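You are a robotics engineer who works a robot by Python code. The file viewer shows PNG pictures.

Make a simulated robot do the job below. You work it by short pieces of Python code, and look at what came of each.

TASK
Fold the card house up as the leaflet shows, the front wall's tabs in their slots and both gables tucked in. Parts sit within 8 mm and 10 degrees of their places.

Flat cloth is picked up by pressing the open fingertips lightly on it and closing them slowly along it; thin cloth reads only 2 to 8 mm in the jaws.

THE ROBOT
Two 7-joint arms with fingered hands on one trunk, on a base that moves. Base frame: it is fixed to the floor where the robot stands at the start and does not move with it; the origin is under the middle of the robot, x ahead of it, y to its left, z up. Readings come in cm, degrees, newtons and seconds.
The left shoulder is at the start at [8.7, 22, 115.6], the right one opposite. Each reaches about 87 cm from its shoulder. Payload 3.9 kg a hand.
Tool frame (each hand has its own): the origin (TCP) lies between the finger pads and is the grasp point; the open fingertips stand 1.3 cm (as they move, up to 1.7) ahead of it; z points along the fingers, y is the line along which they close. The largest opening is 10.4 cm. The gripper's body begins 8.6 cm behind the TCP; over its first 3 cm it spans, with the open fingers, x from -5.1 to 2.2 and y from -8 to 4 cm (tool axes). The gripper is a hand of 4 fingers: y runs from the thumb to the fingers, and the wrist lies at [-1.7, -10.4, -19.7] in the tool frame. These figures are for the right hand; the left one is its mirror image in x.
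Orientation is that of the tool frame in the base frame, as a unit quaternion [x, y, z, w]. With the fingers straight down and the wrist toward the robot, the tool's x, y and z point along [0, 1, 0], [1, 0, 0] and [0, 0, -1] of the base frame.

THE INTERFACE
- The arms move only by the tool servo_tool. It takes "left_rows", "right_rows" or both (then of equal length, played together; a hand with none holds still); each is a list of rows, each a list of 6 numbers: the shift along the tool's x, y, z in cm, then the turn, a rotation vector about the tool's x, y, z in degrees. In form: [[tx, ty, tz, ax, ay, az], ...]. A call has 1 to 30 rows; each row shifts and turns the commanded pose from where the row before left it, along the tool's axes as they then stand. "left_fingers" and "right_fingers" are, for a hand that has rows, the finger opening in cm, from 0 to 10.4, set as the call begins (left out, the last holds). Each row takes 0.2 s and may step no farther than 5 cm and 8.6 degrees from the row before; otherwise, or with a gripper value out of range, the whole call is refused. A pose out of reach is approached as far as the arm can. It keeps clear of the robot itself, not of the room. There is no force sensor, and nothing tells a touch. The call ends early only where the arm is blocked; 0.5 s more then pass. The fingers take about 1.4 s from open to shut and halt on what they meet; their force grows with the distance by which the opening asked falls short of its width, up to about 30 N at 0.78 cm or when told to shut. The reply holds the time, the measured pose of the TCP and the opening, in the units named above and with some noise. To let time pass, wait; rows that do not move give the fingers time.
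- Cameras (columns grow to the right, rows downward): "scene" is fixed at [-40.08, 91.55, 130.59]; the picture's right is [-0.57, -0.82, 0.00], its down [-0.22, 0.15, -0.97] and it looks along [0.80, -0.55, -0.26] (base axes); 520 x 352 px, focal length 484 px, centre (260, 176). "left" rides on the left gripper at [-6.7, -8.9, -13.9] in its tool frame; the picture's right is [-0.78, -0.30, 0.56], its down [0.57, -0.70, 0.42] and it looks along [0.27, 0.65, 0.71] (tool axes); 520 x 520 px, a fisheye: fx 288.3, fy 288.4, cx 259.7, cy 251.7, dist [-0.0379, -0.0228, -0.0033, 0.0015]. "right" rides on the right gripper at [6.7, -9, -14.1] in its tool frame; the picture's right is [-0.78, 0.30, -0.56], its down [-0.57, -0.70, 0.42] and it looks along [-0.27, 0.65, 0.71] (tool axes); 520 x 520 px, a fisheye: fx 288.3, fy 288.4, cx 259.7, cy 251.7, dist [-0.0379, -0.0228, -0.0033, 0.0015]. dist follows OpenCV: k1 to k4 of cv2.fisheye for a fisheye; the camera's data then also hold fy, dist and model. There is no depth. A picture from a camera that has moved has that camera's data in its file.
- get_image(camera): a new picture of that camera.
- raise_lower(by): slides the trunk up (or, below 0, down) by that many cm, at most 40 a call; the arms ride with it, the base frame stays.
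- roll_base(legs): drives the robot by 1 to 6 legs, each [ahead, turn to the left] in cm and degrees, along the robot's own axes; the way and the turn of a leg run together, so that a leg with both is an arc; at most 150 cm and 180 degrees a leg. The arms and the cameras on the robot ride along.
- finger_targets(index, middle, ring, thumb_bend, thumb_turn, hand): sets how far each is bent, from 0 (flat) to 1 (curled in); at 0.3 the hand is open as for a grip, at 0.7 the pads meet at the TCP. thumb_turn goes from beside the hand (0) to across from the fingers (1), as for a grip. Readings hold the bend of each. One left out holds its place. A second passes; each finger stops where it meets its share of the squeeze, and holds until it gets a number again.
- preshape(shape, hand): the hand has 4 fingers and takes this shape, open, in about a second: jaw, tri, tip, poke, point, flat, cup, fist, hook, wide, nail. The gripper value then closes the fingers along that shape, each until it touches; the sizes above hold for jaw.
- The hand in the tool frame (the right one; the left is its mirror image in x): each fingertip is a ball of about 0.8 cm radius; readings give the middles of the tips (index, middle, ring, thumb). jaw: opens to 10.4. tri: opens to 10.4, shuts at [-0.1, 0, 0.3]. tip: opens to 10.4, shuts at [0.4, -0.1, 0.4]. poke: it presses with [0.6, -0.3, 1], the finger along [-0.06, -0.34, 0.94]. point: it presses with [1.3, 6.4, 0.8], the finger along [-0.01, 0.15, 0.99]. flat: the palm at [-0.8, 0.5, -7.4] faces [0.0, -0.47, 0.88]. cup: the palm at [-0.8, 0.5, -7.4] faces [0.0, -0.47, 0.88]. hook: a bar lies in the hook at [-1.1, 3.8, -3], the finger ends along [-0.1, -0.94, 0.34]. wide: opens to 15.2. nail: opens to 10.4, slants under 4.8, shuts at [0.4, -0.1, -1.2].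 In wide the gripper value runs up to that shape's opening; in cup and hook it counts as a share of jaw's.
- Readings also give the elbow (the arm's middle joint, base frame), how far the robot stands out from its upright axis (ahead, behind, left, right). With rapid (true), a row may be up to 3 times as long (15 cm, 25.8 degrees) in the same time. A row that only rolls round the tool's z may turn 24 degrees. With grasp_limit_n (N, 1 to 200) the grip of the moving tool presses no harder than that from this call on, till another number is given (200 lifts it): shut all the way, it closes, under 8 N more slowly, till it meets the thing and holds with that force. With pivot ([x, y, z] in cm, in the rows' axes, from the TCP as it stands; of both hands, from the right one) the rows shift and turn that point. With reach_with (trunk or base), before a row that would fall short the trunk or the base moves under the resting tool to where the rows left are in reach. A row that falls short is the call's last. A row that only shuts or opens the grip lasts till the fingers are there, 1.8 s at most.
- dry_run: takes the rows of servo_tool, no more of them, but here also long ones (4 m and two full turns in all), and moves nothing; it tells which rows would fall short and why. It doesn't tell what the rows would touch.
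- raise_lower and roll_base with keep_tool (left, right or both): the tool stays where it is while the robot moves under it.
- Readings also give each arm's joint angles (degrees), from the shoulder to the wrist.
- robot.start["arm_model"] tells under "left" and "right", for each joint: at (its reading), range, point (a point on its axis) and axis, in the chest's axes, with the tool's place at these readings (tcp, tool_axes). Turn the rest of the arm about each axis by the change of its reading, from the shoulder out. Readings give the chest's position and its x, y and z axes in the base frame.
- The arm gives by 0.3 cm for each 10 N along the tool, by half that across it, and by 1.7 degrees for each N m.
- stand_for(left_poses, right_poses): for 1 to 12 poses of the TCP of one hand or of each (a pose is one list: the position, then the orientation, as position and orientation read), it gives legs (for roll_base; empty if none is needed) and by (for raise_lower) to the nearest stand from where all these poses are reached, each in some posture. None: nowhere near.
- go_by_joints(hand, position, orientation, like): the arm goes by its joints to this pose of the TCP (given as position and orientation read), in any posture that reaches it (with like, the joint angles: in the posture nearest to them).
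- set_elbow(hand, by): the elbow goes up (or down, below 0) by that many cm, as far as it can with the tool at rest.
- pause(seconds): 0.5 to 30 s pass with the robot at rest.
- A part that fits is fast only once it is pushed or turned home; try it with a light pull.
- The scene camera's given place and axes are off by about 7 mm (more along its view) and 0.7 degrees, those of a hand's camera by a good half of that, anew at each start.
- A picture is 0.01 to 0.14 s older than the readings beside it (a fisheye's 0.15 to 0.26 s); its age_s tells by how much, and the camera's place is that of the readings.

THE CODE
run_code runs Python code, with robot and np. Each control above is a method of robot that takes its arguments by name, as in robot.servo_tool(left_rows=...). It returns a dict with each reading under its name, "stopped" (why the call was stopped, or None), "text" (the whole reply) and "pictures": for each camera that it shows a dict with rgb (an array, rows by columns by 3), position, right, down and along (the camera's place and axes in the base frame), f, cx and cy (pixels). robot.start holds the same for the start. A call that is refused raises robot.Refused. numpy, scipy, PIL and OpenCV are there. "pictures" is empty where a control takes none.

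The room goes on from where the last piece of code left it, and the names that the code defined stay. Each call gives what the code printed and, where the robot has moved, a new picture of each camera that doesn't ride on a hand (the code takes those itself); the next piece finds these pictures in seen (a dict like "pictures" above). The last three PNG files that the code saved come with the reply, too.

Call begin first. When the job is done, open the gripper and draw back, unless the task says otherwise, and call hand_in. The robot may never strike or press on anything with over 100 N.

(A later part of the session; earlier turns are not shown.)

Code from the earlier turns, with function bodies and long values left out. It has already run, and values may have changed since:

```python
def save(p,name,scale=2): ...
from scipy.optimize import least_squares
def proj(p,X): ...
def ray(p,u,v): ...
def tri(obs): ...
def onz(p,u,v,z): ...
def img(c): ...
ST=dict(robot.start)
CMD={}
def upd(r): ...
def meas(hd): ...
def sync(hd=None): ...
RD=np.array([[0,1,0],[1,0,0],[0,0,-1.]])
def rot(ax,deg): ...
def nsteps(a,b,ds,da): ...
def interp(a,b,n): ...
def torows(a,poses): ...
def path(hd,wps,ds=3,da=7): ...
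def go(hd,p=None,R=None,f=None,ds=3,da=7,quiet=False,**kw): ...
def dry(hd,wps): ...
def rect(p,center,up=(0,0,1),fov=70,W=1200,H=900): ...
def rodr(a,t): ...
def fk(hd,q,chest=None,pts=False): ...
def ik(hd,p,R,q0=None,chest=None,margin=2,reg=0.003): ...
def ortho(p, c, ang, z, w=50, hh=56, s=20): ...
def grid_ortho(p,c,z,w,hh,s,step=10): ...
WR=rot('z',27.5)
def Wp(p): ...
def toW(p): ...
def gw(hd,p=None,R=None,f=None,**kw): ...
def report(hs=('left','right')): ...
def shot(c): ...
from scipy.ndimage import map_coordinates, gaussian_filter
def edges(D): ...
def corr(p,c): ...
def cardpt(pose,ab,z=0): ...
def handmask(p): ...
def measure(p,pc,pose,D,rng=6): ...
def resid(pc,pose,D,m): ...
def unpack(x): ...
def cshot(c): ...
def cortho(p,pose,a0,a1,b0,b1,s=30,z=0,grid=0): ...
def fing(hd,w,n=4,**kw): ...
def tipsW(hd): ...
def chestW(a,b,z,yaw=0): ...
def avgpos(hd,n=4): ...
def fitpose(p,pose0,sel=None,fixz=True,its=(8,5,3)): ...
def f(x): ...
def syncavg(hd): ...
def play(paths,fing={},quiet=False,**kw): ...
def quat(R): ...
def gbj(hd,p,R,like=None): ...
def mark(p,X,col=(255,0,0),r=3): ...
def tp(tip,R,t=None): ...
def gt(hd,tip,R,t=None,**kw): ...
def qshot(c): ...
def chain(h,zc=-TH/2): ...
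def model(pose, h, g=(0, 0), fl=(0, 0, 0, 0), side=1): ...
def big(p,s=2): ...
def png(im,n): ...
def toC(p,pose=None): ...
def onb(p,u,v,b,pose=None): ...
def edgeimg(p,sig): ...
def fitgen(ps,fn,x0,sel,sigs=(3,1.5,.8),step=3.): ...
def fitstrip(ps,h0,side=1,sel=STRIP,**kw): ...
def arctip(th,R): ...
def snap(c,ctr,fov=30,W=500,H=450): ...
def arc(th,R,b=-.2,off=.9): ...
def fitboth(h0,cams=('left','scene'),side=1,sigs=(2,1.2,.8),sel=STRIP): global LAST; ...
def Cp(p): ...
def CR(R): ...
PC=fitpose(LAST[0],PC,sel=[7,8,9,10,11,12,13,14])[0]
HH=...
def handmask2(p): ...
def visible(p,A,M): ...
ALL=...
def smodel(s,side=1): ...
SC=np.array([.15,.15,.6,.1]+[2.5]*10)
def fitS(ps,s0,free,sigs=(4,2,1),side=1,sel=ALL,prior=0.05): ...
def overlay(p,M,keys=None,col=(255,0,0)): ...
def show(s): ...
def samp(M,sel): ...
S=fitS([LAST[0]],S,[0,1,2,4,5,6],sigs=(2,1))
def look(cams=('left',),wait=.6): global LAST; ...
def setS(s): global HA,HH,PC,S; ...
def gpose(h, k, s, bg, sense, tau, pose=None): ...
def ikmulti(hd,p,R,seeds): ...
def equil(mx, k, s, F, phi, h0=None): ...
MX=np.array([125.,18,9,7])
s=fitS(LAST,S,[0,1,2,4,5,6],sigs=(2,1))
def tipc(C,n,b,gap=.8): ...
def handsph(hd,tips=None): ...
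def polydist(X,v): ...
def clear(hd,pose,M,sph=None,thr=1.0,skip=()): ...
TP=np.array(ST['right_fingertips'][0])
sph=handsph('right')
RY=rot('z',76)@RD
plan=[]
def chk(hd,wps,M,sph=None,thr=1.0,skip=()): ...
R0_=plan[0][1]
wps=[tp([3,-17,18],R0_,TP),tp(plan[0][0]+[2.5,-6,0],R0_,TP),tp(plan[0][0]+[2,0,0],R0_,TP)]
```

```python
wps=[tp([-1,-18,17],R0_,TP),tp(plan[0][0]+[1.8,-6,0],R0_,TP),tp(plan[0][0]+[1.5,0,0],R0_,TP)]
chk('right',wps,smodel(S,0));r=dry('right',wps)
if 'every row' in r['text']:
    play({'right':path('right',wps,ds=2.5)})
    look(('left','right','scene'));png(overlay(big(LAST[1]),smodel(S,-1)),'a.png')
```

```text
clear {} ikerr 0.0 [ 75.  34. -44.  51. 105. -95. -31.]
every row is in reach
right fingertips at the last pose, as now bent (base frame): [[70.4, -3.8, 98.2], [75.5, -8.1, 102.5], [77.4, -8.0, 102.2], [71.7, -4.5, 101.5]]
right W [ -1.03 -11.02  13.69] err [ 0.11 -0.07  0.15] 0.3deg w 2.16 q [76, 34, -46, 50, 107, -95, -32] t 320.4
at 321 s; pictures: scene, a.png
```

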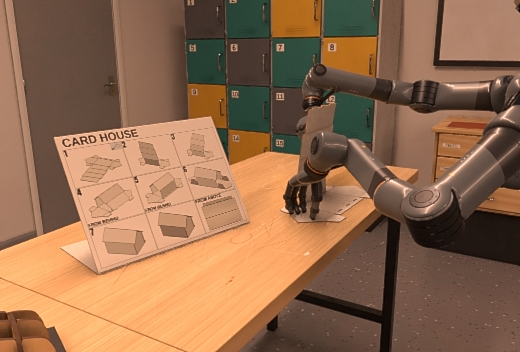

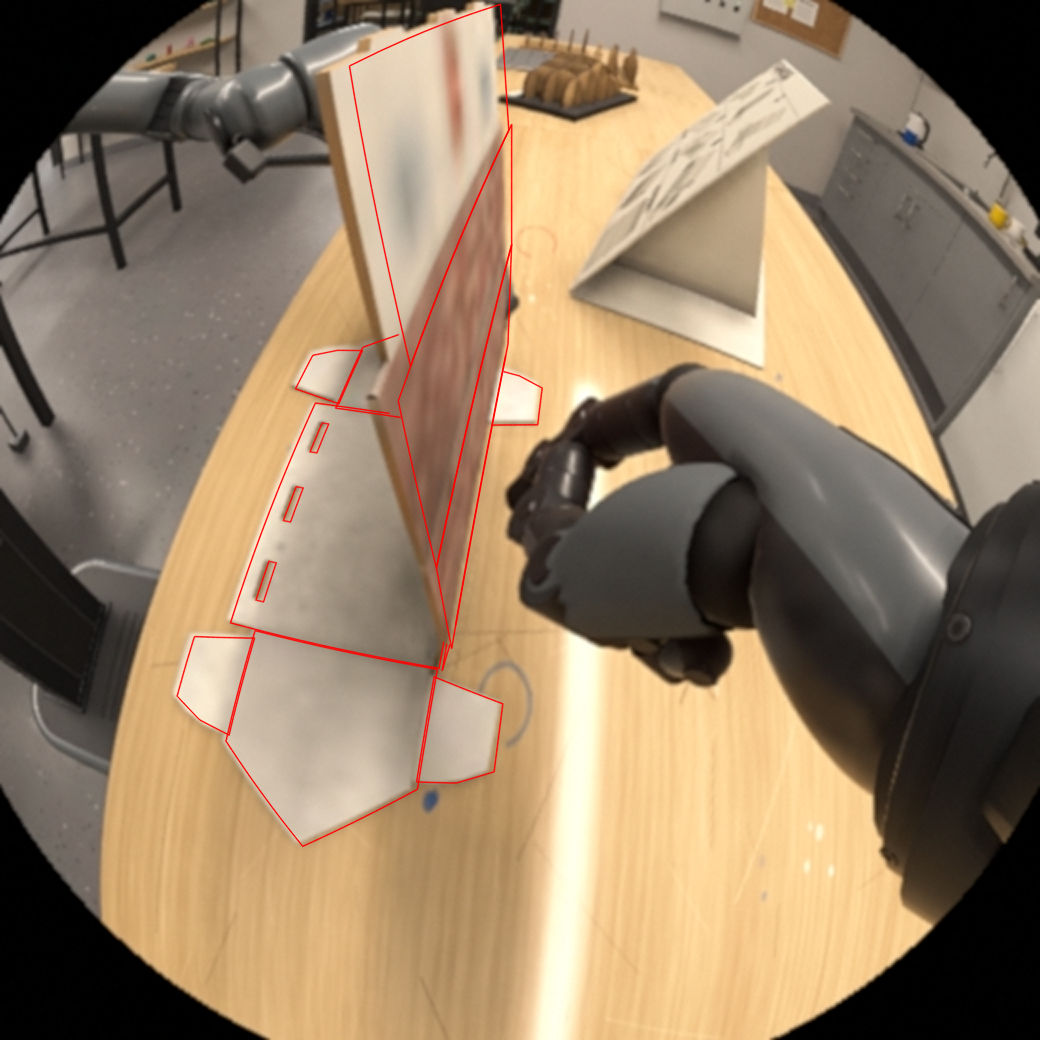

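```python
play({'right':path('right',[tp(*w,TP) for w in plan],ds=1.3)})
PK=[qshot('left'),qshot('right')];PK=[qshot('left'),qshot('right')];print(ST['right_fingertips'][0])
MX2=np.array([125.,78,9,7]);back=[]
for u in(.75,.5,.25,0):
    h,C,n,t,P=equil(MX2,1,5.55,3.35*u,25);back.append((tipc(C,n,-6),plan[-1][1]))
back.append((tipc(C,n,-6,gap=3.5),plan[-1][1]));print(h)
play({'right':path('right',[tp(*w,TP) for w in back],ds=1.3)})
look(('left','right'),1.0)
s=S.copy();s[4:8]=np.cumsum([109,78,6,1]);s=fitS(PK,s,[0,1,2,4,5,6,7],sigs=(5,3,1.5),side=-1);show(s)
png(np.hstack([overlay(big(p,1.5),smodel(s,-1)) for p in PK]),'a.png')
s[4:8]=np.cumsum(h);s=fitS(LAST,s,[0,1,2,4,5,6,7],sigs=(5,3,1.5),side=-1);setS(s)
png(np.hstack([overlay(big(p,1.5),smodel(s,-1)) for p in LAST]),'b.png')
```

```text
right W [-11.61 -10.35   7.38] err [ 0.12 -0.1   0.08] 0.2deg w 2.1 q [46, 64, -45, 121, 82, -58, -15] t 325.2
[1.16, 4.54, 0.58]
[94.98 60.47  5.62  1.  ]
right W [ -7.85 -10.49  13.03] err [0.2  0.04 0.01] 0.2deg w 2.17 q [54, 61, -43, 113, 89, -65, -18] t 327.2
pose [-3.09 -0.22 -4.42  0.28] h [110.9  79.2  -2.8  15.9] A [110.9 190.2 187.3 203.2] g [0. 0.] fl [0. 0. 0. 0.]
pose [-3.22 -0.26 -5.05  0.28] h [ 94.5  77.2 -30.3  35.1] A [ 94.5 171.7 141.4 176.5] g [0. 0.] fl [0. 0. 0. 0.]
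at 328 s; pictures: scene, a.png, b.png
```

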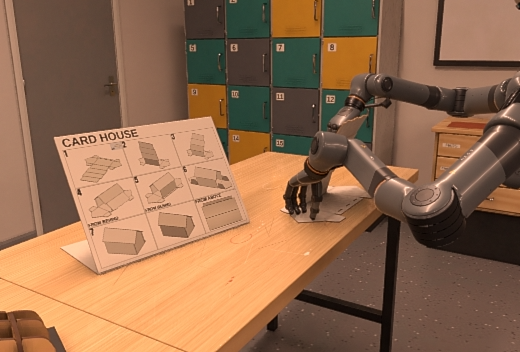

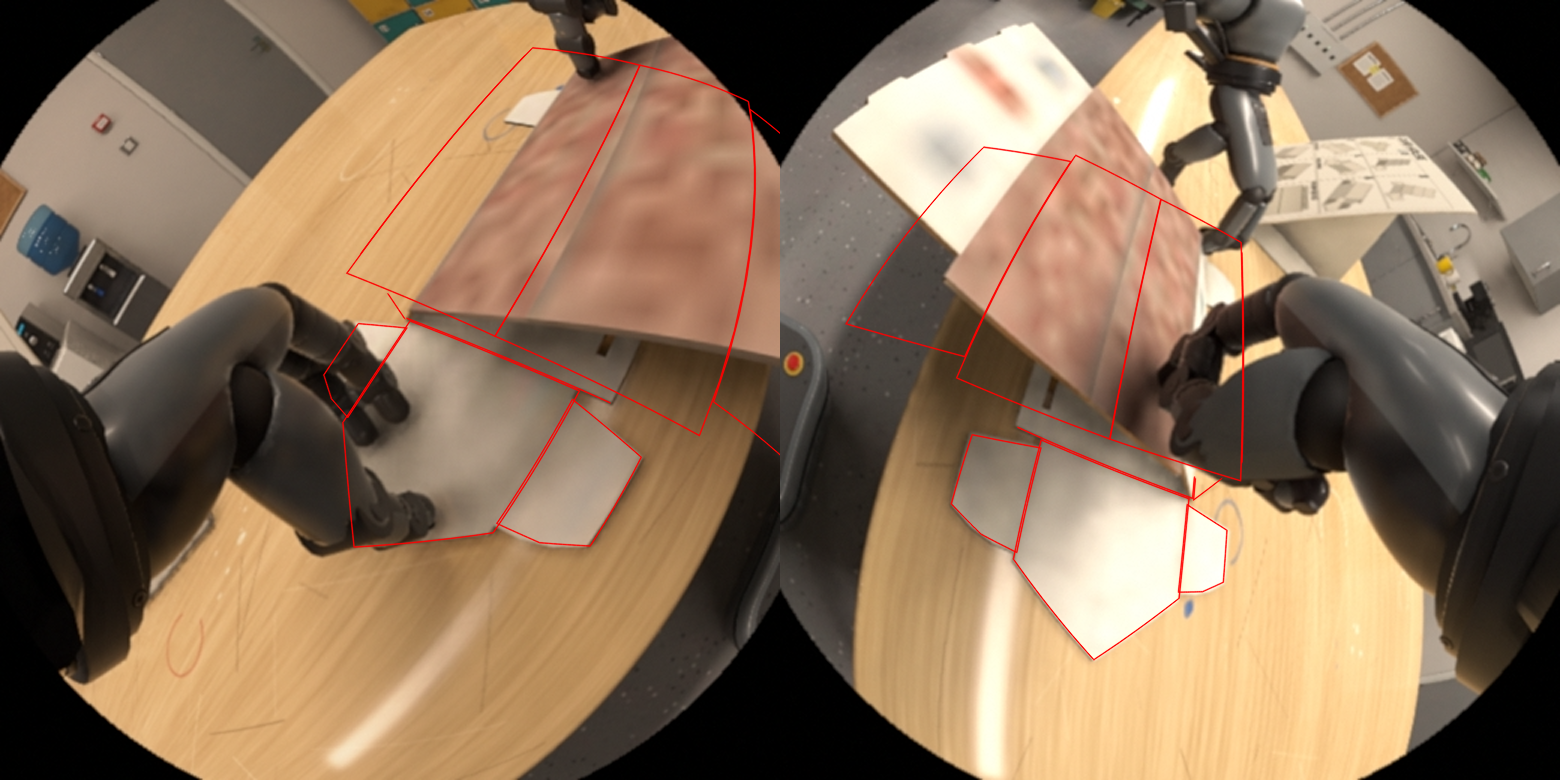

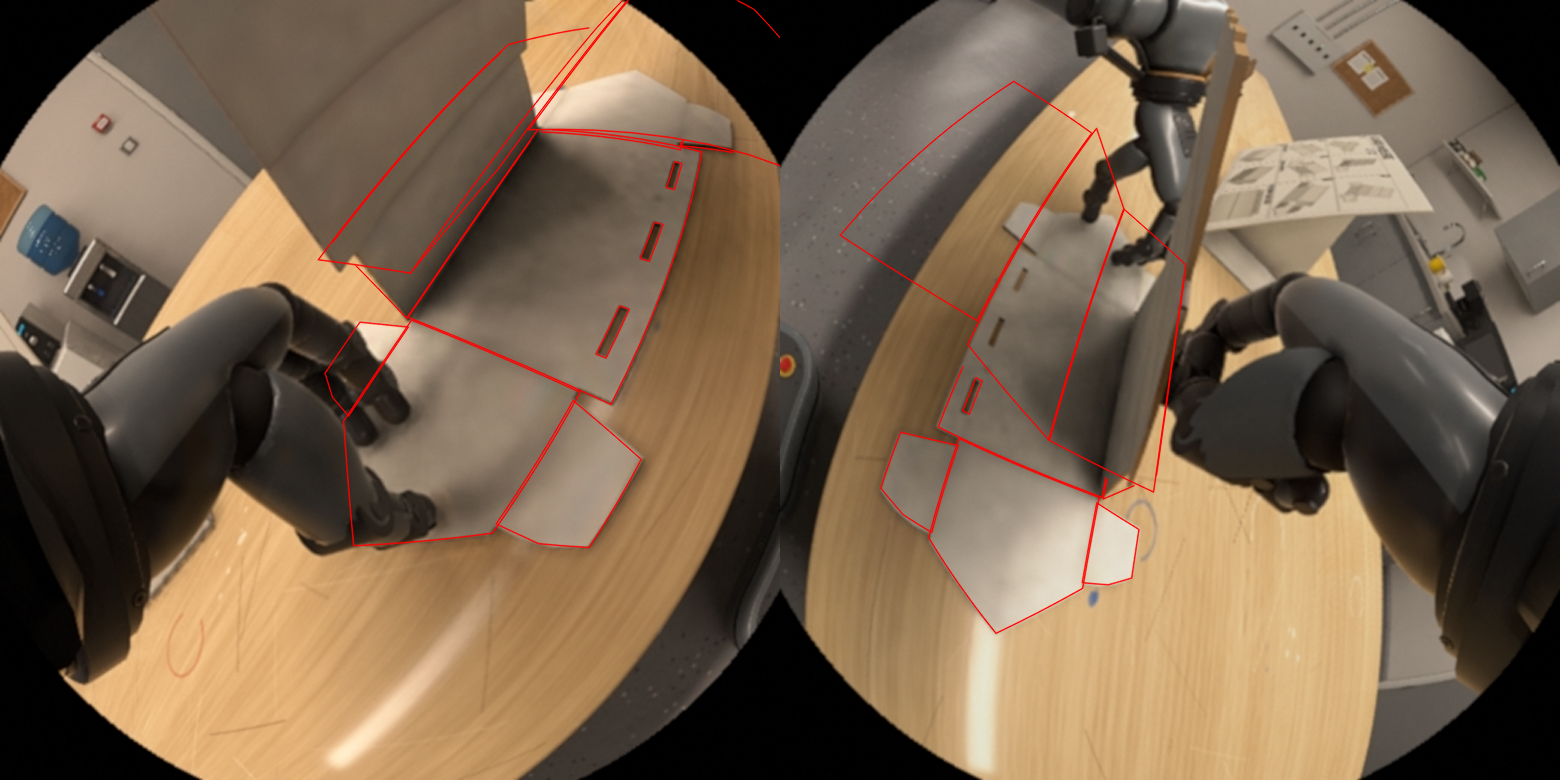

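```python
s=S.copy();s[:3]=[-3.12,-.23,-4.4];s[4:8]=np.cumsum([136,24,4,1]);s=fitS(PK,s,[4,5,6,7],sigs=(6,3),side=-1);s=fitS(PK,s,[0,1,2,4,5,6,7],sigs=(2,1),side=-1);show(s)
png(np.hstack([overlay(big(p,1.5),smodel(s,-1)) for p in PK]),'a.png')
s[4:8]=np.cumsum([100,17,3,1]);s=fitS(LAST,s,[4,5,6,7],sigs=(6,3));s=fitS(LAST,s,[0,1,2,4,5,6,7],sigs=(2,1));setS(s)
png(np.hstack([overlay(big(p,1.5),smodel(s,1)) for p in LAST]),'b.png');print(toC(tipsW('right')[0]))
```

```text
pose [-3.13 -0.24 -4.44  0.28] h [136.9  21.5   1.7   1. ] A [136.9 158.4 160.1 161.1] g [0. 0.] fl [0. 0. 0. 0.]
pose [-3.22 -0.18 -4.69  0.28] h [104.3  13.2   5.2  -6. ] A [104.3 117.5 122.7 116.6] g [0. 0.] fl [0. 0. 0. 0.]
[-3.65 -5.95 12.34]
at 328 s; pictures: a.png, b.png
```

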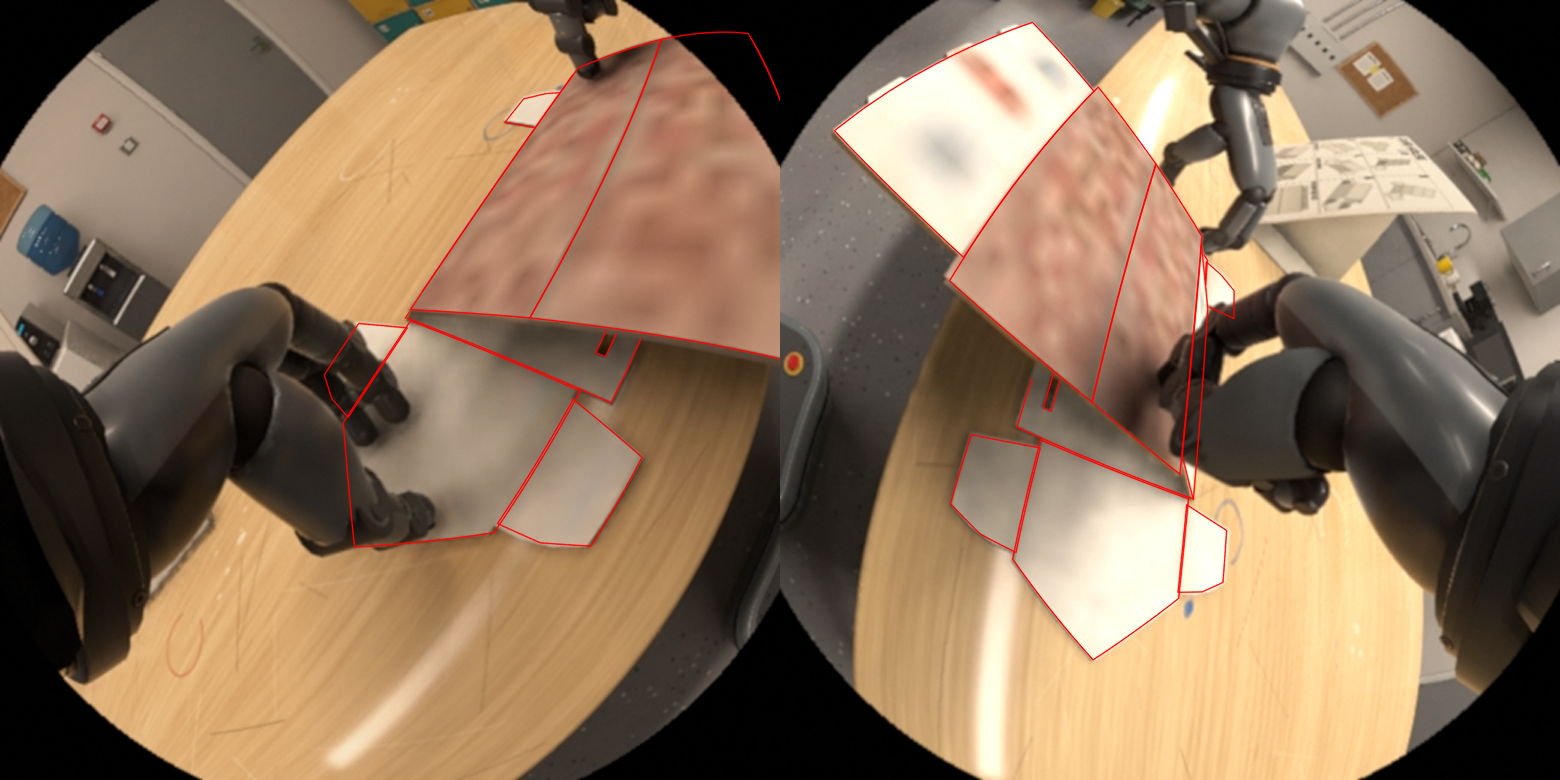

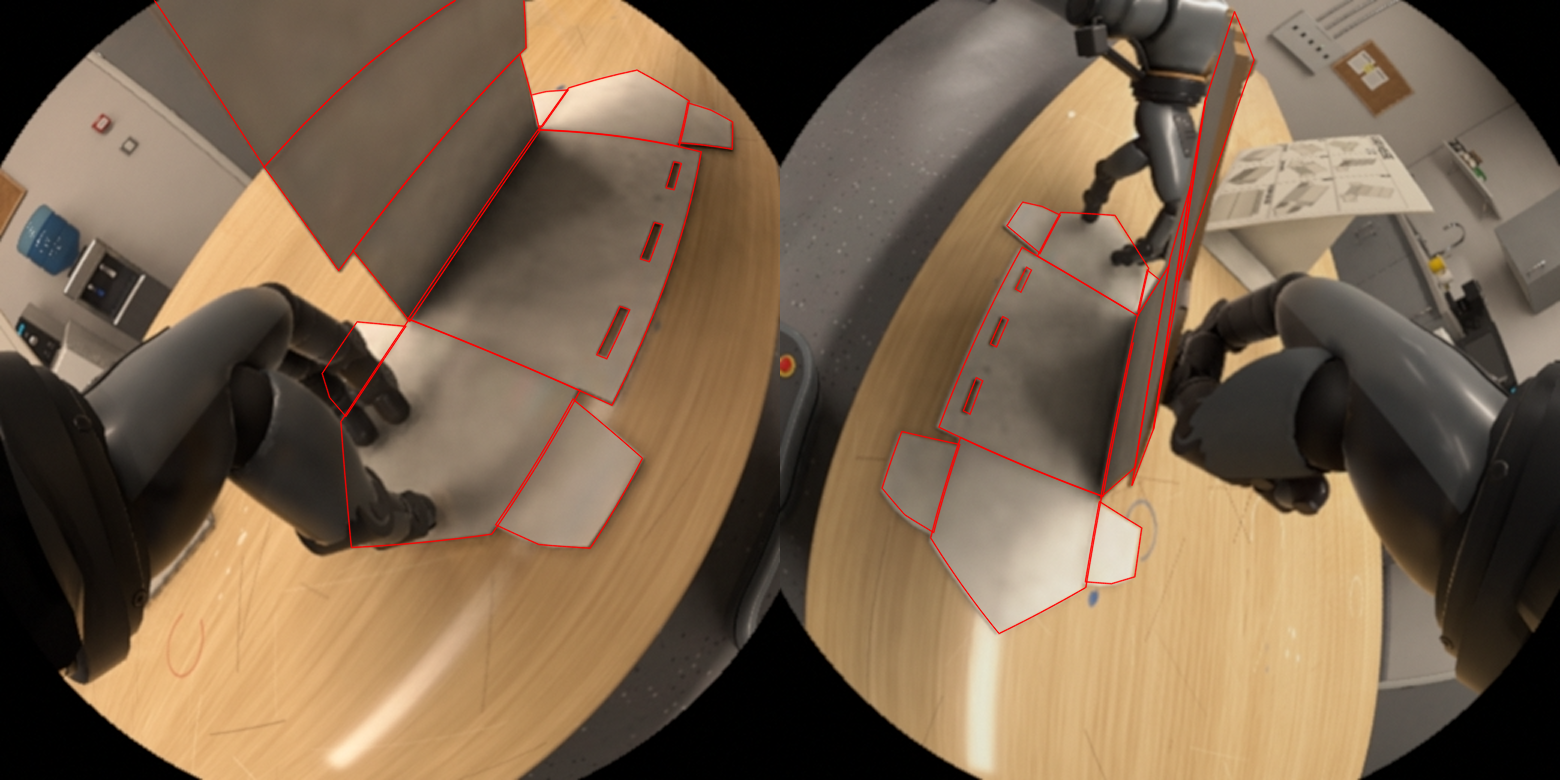

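```python
t0_=tipsW('right')[0];Rc=WR.T@CMD['right'][1]
gt('right',t0_+[4,0,0],Rc,TP,quiet=True);gt('right',t0_+[4,-12,1],Rc,TP)
look(('left','right'),1.0)
s=S.copy();s[4:8]=np.cumsum([96,12,2,1]);s=fitS(LAST,s,[4,5,6,7],sigs=(6,3));s=fitS(LAST,s,[0,1,2,4,5,6,7],sigs=(2,1));setS(s)
png(np.hstack([overlay(big(p,1.5),smodel(s,1)) for p in LAST]),'b.png')
upd(robot.preshape(shape='tri',hand='right'));TRI={}
for w in(6,4,2,0.3):
    fing('right',w,6);TRI[w]=np.array(ST['right_fingertips']);print(w,ST['right_fingertips'],ST['right_bend'])
```

```text
right W [ -3.59 -22.45  14.02] err [ 0.19 -0.01 -0.03] 0.1deg w 2.17 q [52, 66, -36, 98, 101, -71, -38] t 330.5
pose [-3.17 -0.14 -4.69  0.28] h [102.3  13.6   1.7   1.2] A [102.3 115.9 117.6 118.8] g [0. 0.] fl [0. 0. 0. 0.]
6 [[1.06, 3.81, 0.36], [-1.05, 3.82, 0.39], [-3.02, -0.72, -5.41], [-0.02, -3.77, 0.26]] [0.47, 0.47, 0.95, 0.46, 0.99]
4 [[0.96, 2.77, 0.43], [-1.15, 2.77, 0.35], [-3.02, -0.72, -5.41], [0.01, -2.8, 0.26]] [0.55, 0.55, 0.95, 0.55, 1.0]
2 [[0.76, 1.78, 0.36], [-1.08, 1.83, 0.33], [-3.02, -0.72, -5.41], [-0.03, -1.89, 0.35]] [0.62, 0.62, 0.95, 0.62, 1.0]
0.3 [[0.78, 0.93, 0.36], [-1.17, 0.91, 0.34], [-3.02, -0.72, -5.41], [0.04, -1.02, 0.28]] [0.69, 0.69, 0.95, 0.69, 1.0]
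at 342 s; pictures: scene, b.png
```

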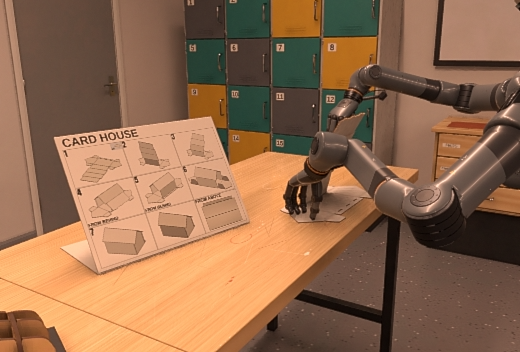

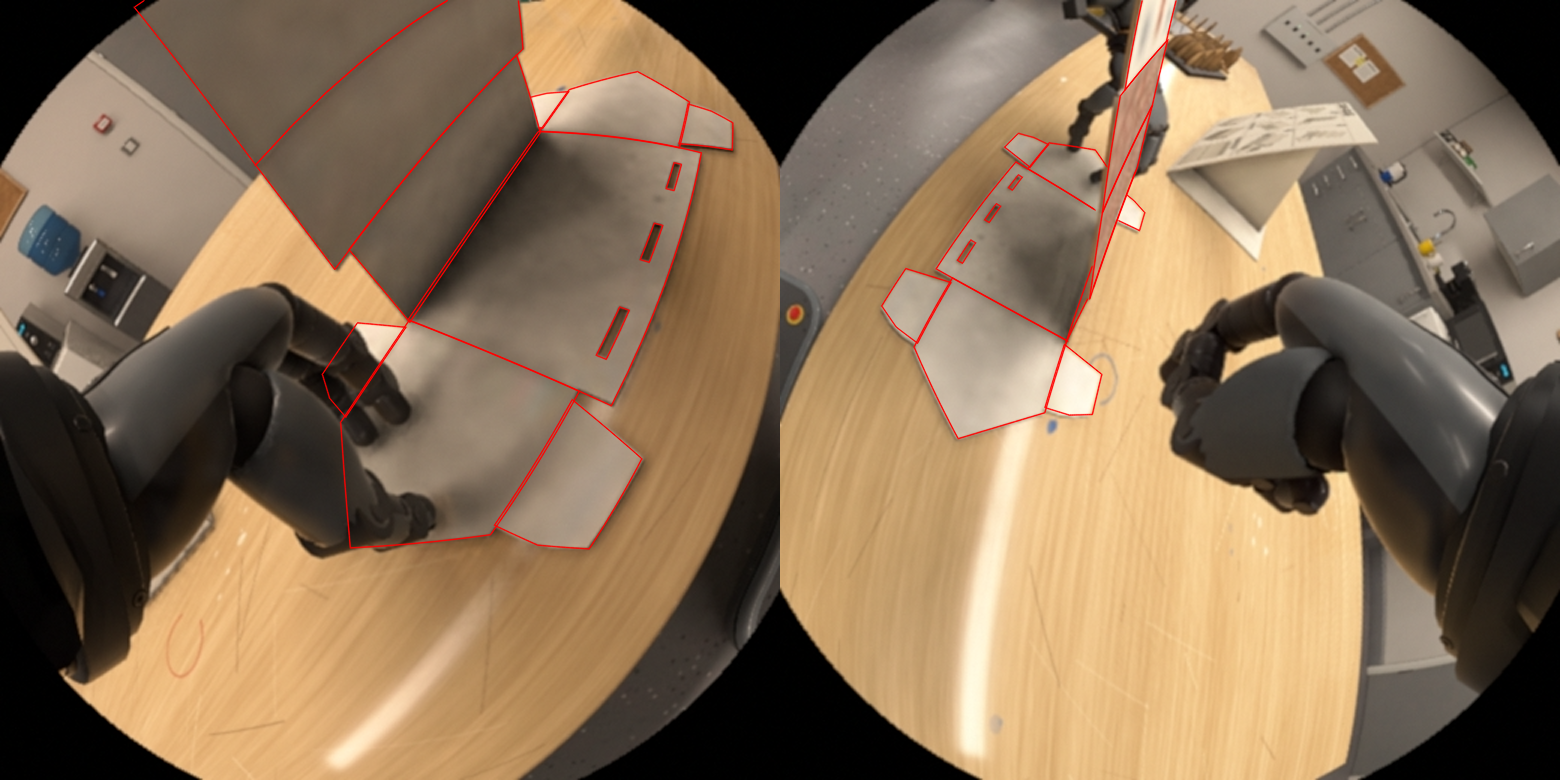

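```python
def gW(h,k,s,bg,sense,tau,dz=0):
    p,R=gpose(h,k,s,bg,sense,tau);return (Wp(p-R[:,2]*.33+[0,0,dz]),WR@R)
SP6=handsph('right',TRI[6]);SP0=handsph('right',TRI[.3]);SP4=handsph('right',TRI[4])
for tau in(0,10,20):
    q=np.array([30,50,-30,110,100,-80,130.])
    for h in([96,85,2,1],[105,55,2,1],[115,30,2,1],[102.3,13.6,1.7,1.2]):
        ps=gW(h,1,4.6,-7.6,1,tau);q,e=ik('right',*ps,q);P_=fk('right',q,pts=True)[2]
        print(tau,h,q.round(),round(e,2),'elbow',toW(P_[3]).round(),'wrist',toW(P_[5]).round(),clear('right',ps,model(PC,h,side=0),SP0,skip=['roof1']))
```

```text
0 [96, 85, 2, 1] [ 25.  49. -25. 108.  96. -68. 129.] 0.0 elbow [-44. -42.  14.] wrist [-12. -27.  17.] {'middletip-roof2': 0.9}
0 [105, 55, 2, 1] [ 32.  48. -25. 101. 108. -80. 142.] 0.0 elbow [-41. -42.  16.] wrist [ -9. -27.  19.] {'middletip-roof2': 0.9}
0 [115, 30, 2, 1] [ 35.  47. -26.  95. 116. -87. 151.] 0.0 elbow [-40. -41.  16.] wrist [ -7. -27.  19.] {'middletip-roof2': 0.9}
0 [102.3, 13.6, 1.7, 1.2] [  48.   38.  -26.   68.  128. -103.  167.] 0.0 elbow [-34. -36.  18.] wrist [ -0. -28.  17.] {'middletip-roof2': 0.9}
10 [96, 85, 2, 1] [ 31.  46. -26.  99. 102. -77. 119.] 0.0 elbow [-41. -41.  15.] wrist [ -9. -27.  17.] {'middletip-roof2': 0.9}
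10 [105, 55, 2, 1] [ 37.  45. -26.  91. 113. -88. 131.] 0.0 elbow [-39. -40.  16.] wrist [ -6. -28.  18.] {'middletip-roof2': 0.9}
10 [115, 30, 2, 1] [ 39.  43. -27.  84. 121. -94. 140.] 0.0 elbow [-38. -39.  16.] wrist [ -5. -28.  17.] {'middletip-roof2': 0.9}
10 [102.3, 13.6, 1.7, 1.2] [  51.   34.  -27.   57.  132. -110.  157.] 0.0 elbow [-33. -34.  18.] wrist [  1. -28.  14.] {'middletip-roof2': 0.9}
20 [96, 85, 2, 1] [ 37.  43. -27.  89. 105. -86. 109.] 0.0 elbow [-39. -39.  16.] wrist [ -5. -27.  18.] {'middletip-roof2': 0.9}
20 [105, 55, 2, 1] [ 42.  40. -28.  79. 116. -97. 121.] 0.0 elbow [-37. -37.  16.] wrist [ -3. -27.  16.] {'middletip-roof2': 0.9}
20 [115, 30, 2, 1] [  44.   38.  -28.   72.  123. -103.  130.] 0.0 elbow [-36. -36.  17.] wrist [ -2. -27.  15.] {'middletip-roof2': 0.9}
20 [102.3, 13.6, 1.7, 1.2] [  66.   35.  -62.   37.  162. -113.  136.] 0.26 elbow [-30. -31.  24.] wrist [  3. -28.  11.] {'middletip-roof2': 0.9}
at 342 s; pictures: none, as the robot has not moved
```

```python
fing('right',5,2)
def gR(A,tau,sense=1): return gpose([A,0,0,0],0,0,0,sense,tau)[1]
pg=gW(HH,1,4.6,-7.6,1,8);zt=pg[1][:,2]
wps=[(Wp([-5,-21,17]),WR@gR(250,25)),(Wp([-6,-20,15]),WR@gR(200,10)),(Wp([-6,-19,13]),WR@gR(150,8)),(pg[0]-zt*8,pg[1])]
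chk('right',wps,smodel(S,0),SP6,thr=3);r=dry('right',wps)
if 'every row' in r['text']:
    play({'right':path('right',wps,ds=2.5)})
    look(('left','right'));png(np.hstack([overlay(big(p,1.5),smodel(S,1)) for p in LAST]),'b.png')
```

```text
clear {} ikerr 0.0 [  60.   46.  -54.   48.  152. -111.  144.]
every row is in reach
right fingertips at the last pose, as now bent (base frame): [[66.5, -15.5, 92.8], [65.9, -16.1, 94.7], [71.0, -20.5, 97.4], [71.7, -13.6, 96.6]]
right W [ -7.23 -15.64  10.01] err [ 0.07  0.06 -0.04] 0.2deg w 4.71 q [60, 45, -52, 46, 150, -112, 144] t 352.1
at 353 s; pictures: scene, b.png
```

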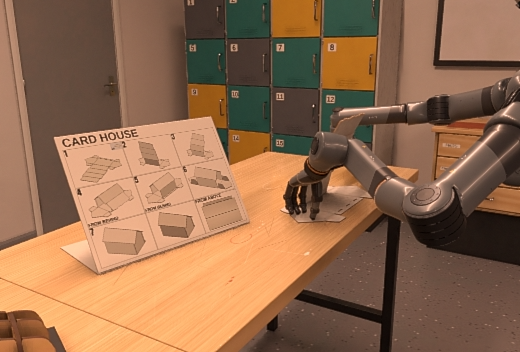

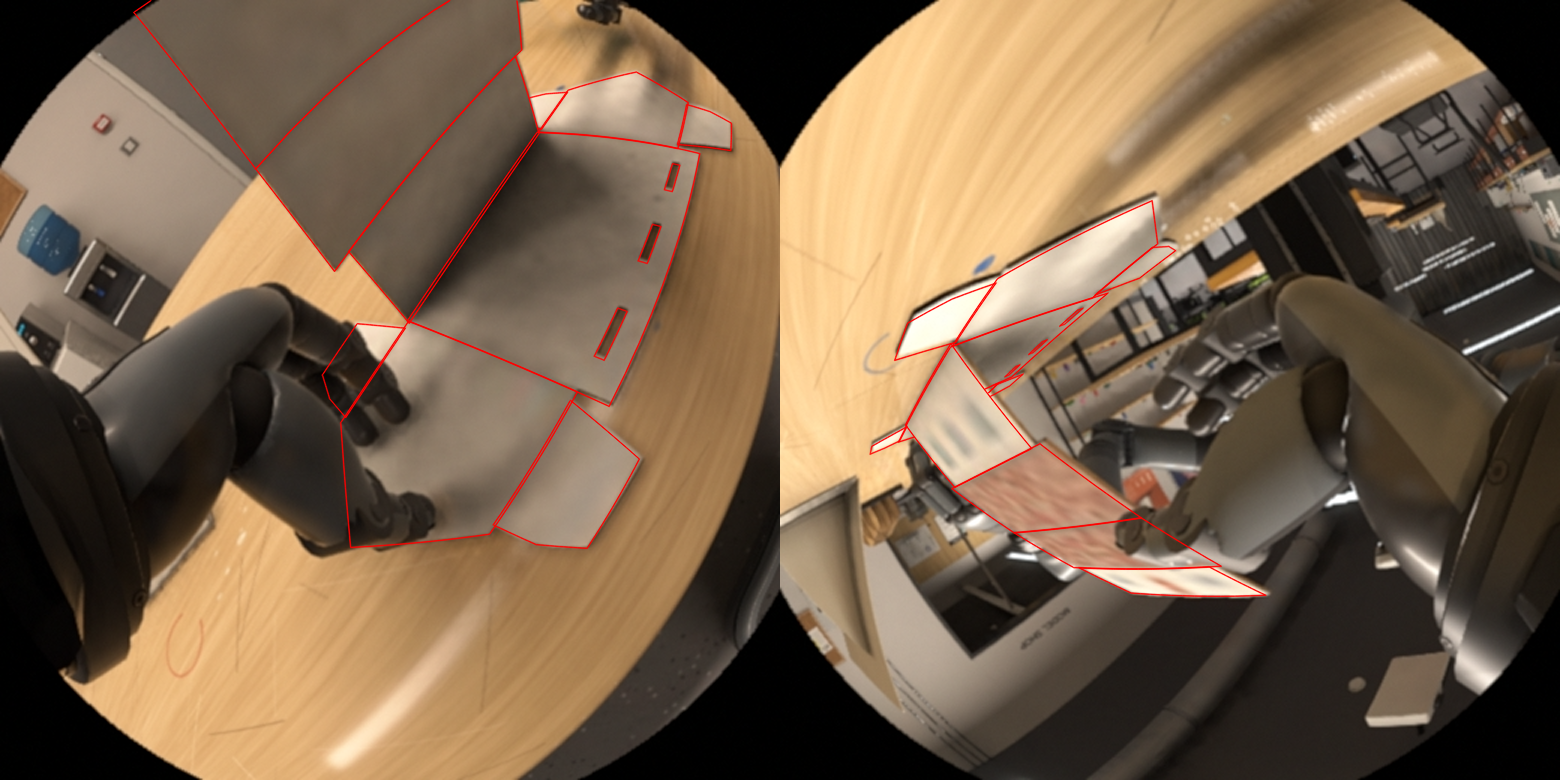

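```python
go('right',*pg,ds=1.5)
fing('right',0,7,grasp_limit_n=25);print(ST['right_grip_width'],ST['right_fingertips'],ST['right_bend'])
look(('left','right'));s=fitS(LAST,S,[0,1,2,4,5,6,7],sigs=(3,1.5));setS(s);png(np.hstack([overlay(big(p,1.5),smodel(S,1)) for p in LAST]),'b.png')
```

```text
right W [-7.01 -7.75 11.08] err [0.13 0.02 0.03] 0.2deg w 4.71 q [60, 42, -52, 55, 150, -102, 149] t 354.4
0.0 [[0.68, 0.61, 0.25], [-1.1, 0.39, 0.39], [-3.01, -0.5, -6.35], [-0.04, -0.81, 0.15]] [0.71, 0.71, 1.0, 0.7, 1.0]
pose [-3.23 -0.28 -4.61  0.28] h [103.7  -2.3  18.4  -0.3] A [103.7 101.4 119.8 119.5] g [0. 0.] fl [0. 0. 0. 0.]
at 359 s; pictures: scene, b.png
```

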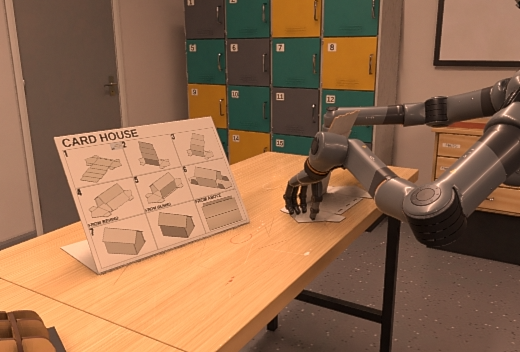

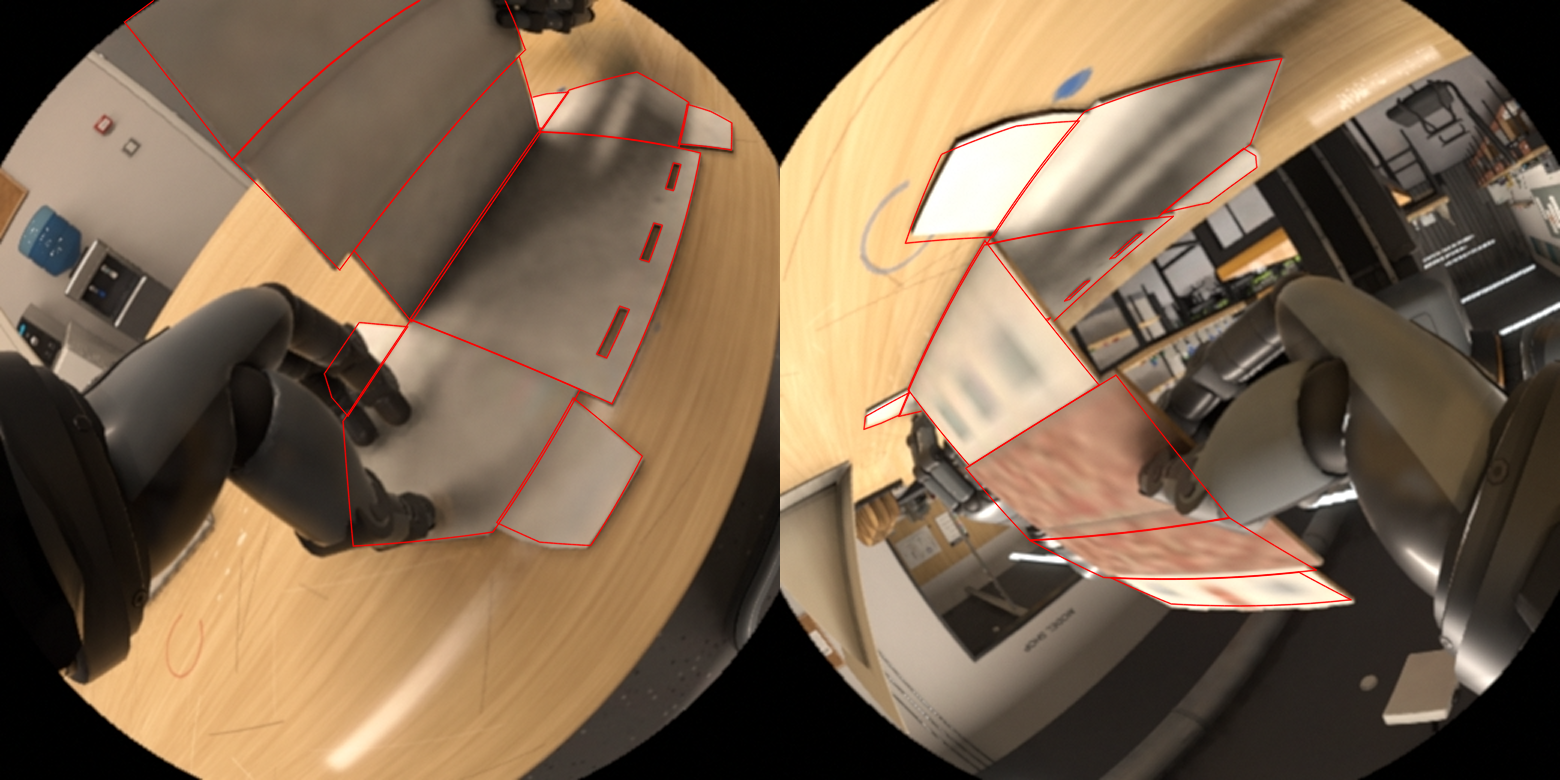

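```python
def hpath(hs,k,s,bg,sense,tau,n=4,lag=None):
    out=[]
    for a,b in zip(hs[:-1],hs[1:]):
        for u in np.linspace(0,1,n+1)[1:]: out.append(gW(np.array(a)+(np.array(b)-np.array(a))*u,k,s,bg,sense,tau))
    return out
PC[:3]=[-3.17,-.18,-4.6]
h0=[102.3,13.6,2,1]
play({'right':hpath([h0,[108,26,2,1],[108,45,2,1],[104,64,2,1],[99,82,2,1]],1,4.6,-7.6,1,8,n=4)})
look(('left','right'),.5);PK=LAST;print(ST['right_fingertips'])
play({'right':hpath([[99,82,2,1],[99,48,2,1]],1,4.6,-7.6,1,8,n=6)})
s=S.copy();s[:3]=PC[:3];s[4:8]=np.cumsum([99,80,3,1]);s=fitS(PK,s,[0,1,2,4,5,6,7],sigs=(4,2,1),side=-1);show(s)
png(np.hstack([overlay(big(p,1.5),smodel(s,-1)) for p in PK]),'a.png')
```

```text
right W [-9.17 -7.49  6.97] err [0.12 0.15 0.02] 0.2deg w 0.0 q [48, 64, -53, 101, 123, -57, 113] t 362.4
[[0.68, 0.83, 0.38], [-1.09, 0.11, 0.25], [-3.01, -0.5, -6.35], [0.19, -0.82, 0.25]]
right W [-8.22 -7.65  9.44] err [ 0.33  0.05 -0.07] 0.4deg w 0.0 q [55, 54, -52, 80, 138, -82, 130] t 364.4
pose [-2.11  0.41 -3.88  0.28] h [ 96.2  78.8   8.6 -14.2] A [ 96.2 174.9 183.5 169.2] g [0. 0.] fl [0. 0. 0. 0.]
at 364 s; pictures: scene, a.png
```

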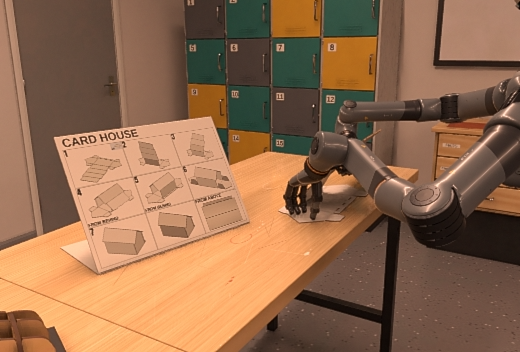

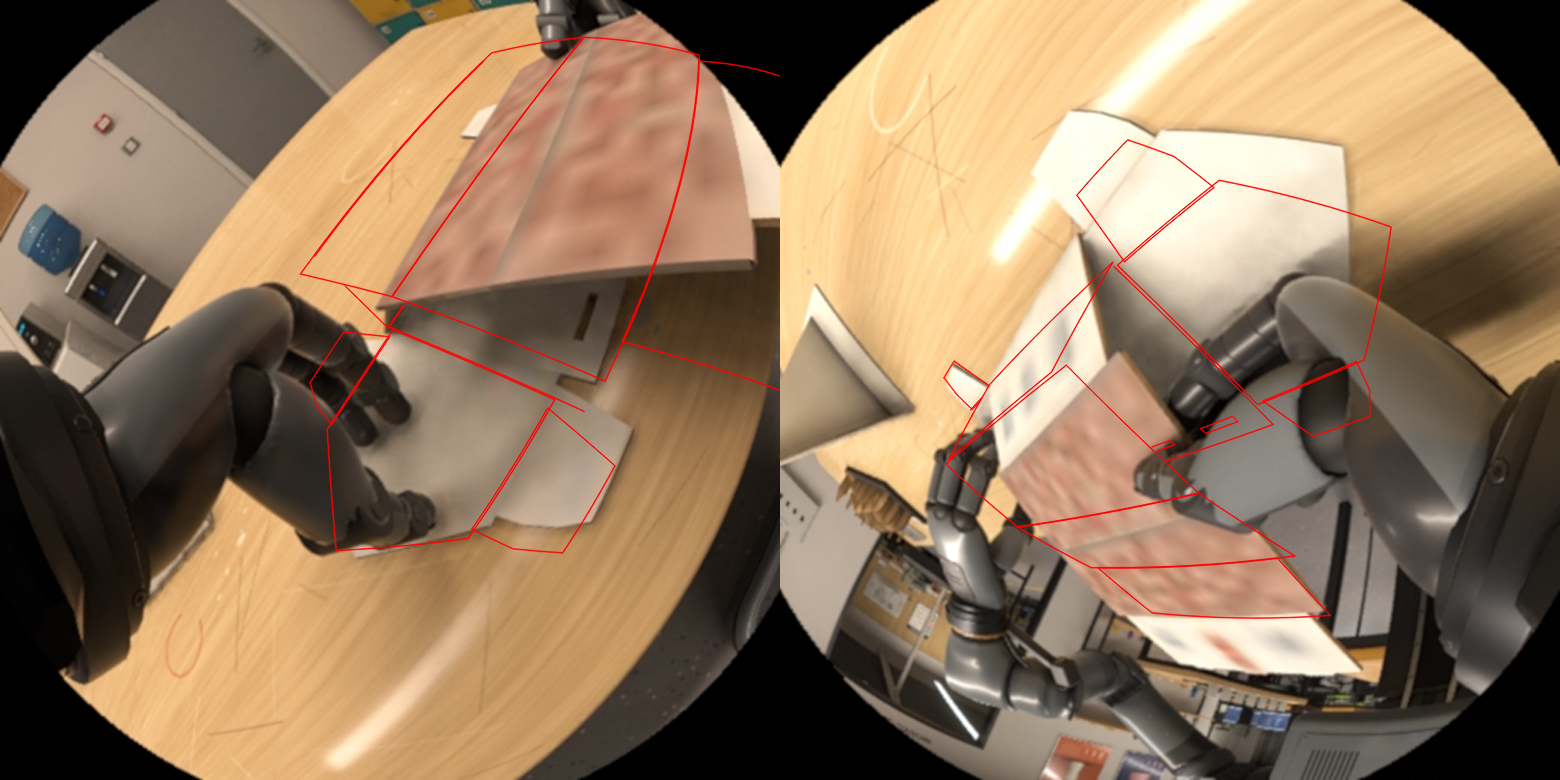

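```python
def score(ps,s,side,sg=1.2,sel=ALL):
    M=smodel(s,side);A,T=samp(M,sel);c=0
    for p in ps:
        gx,gy=edgeimg(p,sg);vi=visible(p,A,M);a=A[vi];u=proj(p,a);t=proj(p,a+T[vi])-u;t/=np.linalg.norm(t,axis=1)[:,None]+1e-9;co=u[:,::-1].T
        g=np.abs(map_coordinates(gx,co,order=1)*t[:,1]-map_coordinates(gy,co,order=1)*t[:,0])*map_coordinates(handmask2(p),co,order=1);c+=(np.sqrt(g*sg+1)-1).sum()
    return c
def solvepts(obs,s0,free,side=-1):
    # obs: (picture, panel, vertex, u, v) in 520-px coords
    s=np.array(s0,float);free=list(free)
    def f(x):
        ss=s.copy();ss[free]=x;M=smodel(ss,side)
        return np.r_[np.concatenate([proj(p,M[k][i])[0]-[u,v] for p,k,i,u,v in obs]),(x-s[free])/SC[free]*.03]
    r=least_squares(f,s[free],loss='soft_l1',f_scale=2);s[free]=r.x;print('rms',np.sqrt(np.mean(r.fun**2)).round(2));return s
def o15(p,k,i,u,v): return (p,k,i,((u%780)+.5)/1.5-.5,(v+.5)/1.5-.5)
a,b=PK
s=solvepts([o15(a,'flapLf',1,631,429),o15(a,'flapLf',2,592,520),o15(a,'floor',3,601,381),o15(a,'roof1',0,379,302),o15(a,'roof2',1,753,261),
 o15(b,'gableR',2,1343,147),o15(b,'flapRb',1,1031,174),o15(b,'back',3,1081,236),o15(b,'roof1',3,1116,353),o15(b,'roof1',0,1001,470),o15(b,'front',2,1357,670),o15(b,'roof2',2,1325,613)],s,[0,1,2,4,5,6,7]);show(s)
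png(np.hstack([overlay(big(p,1.5),smodel(s,-1)) for p in PK]),'a.png');SPK=s.copy()
look(('left','right'),.5);print(ST['right_fingertips'])
s[4:8]=np.cumsum([105,35,3,1]);s=fitS(LAST,s,[0,1,2],sigs=(8,4));s=fitS(LAST,s,[0,1,2,4,5,6,7],sigs=(4,2,1),side=-1);show(s)
png(np.hstack([overlay(big(p,1.5),smodel(s,-1)) for p in LAST]),'b.png')
```

```text
rms 1.68
pose [-0.93  0.55  3.17  0.28] h [131.7  26.2   4.2   0.1] A [131.7 157.8 162.1 162.1] g [0. 0.] fl [0. 0. 0. 0.]
[[0.72, 0.64, 0.34], [-1.11, 0.17, 0.39], [-3.01, -0.5, -6.35], [0.07, -0.84, 0.19]]
pose [-1.94  0.2  -0.36  0.28] h [120.6  10.9   4.1   1.9] A [120.6 131.5 135.6 137.5] g [0. 0.] fl [0. 0. 0. 0.]
at 365 s; pictures: scene, a.png, b.png
```

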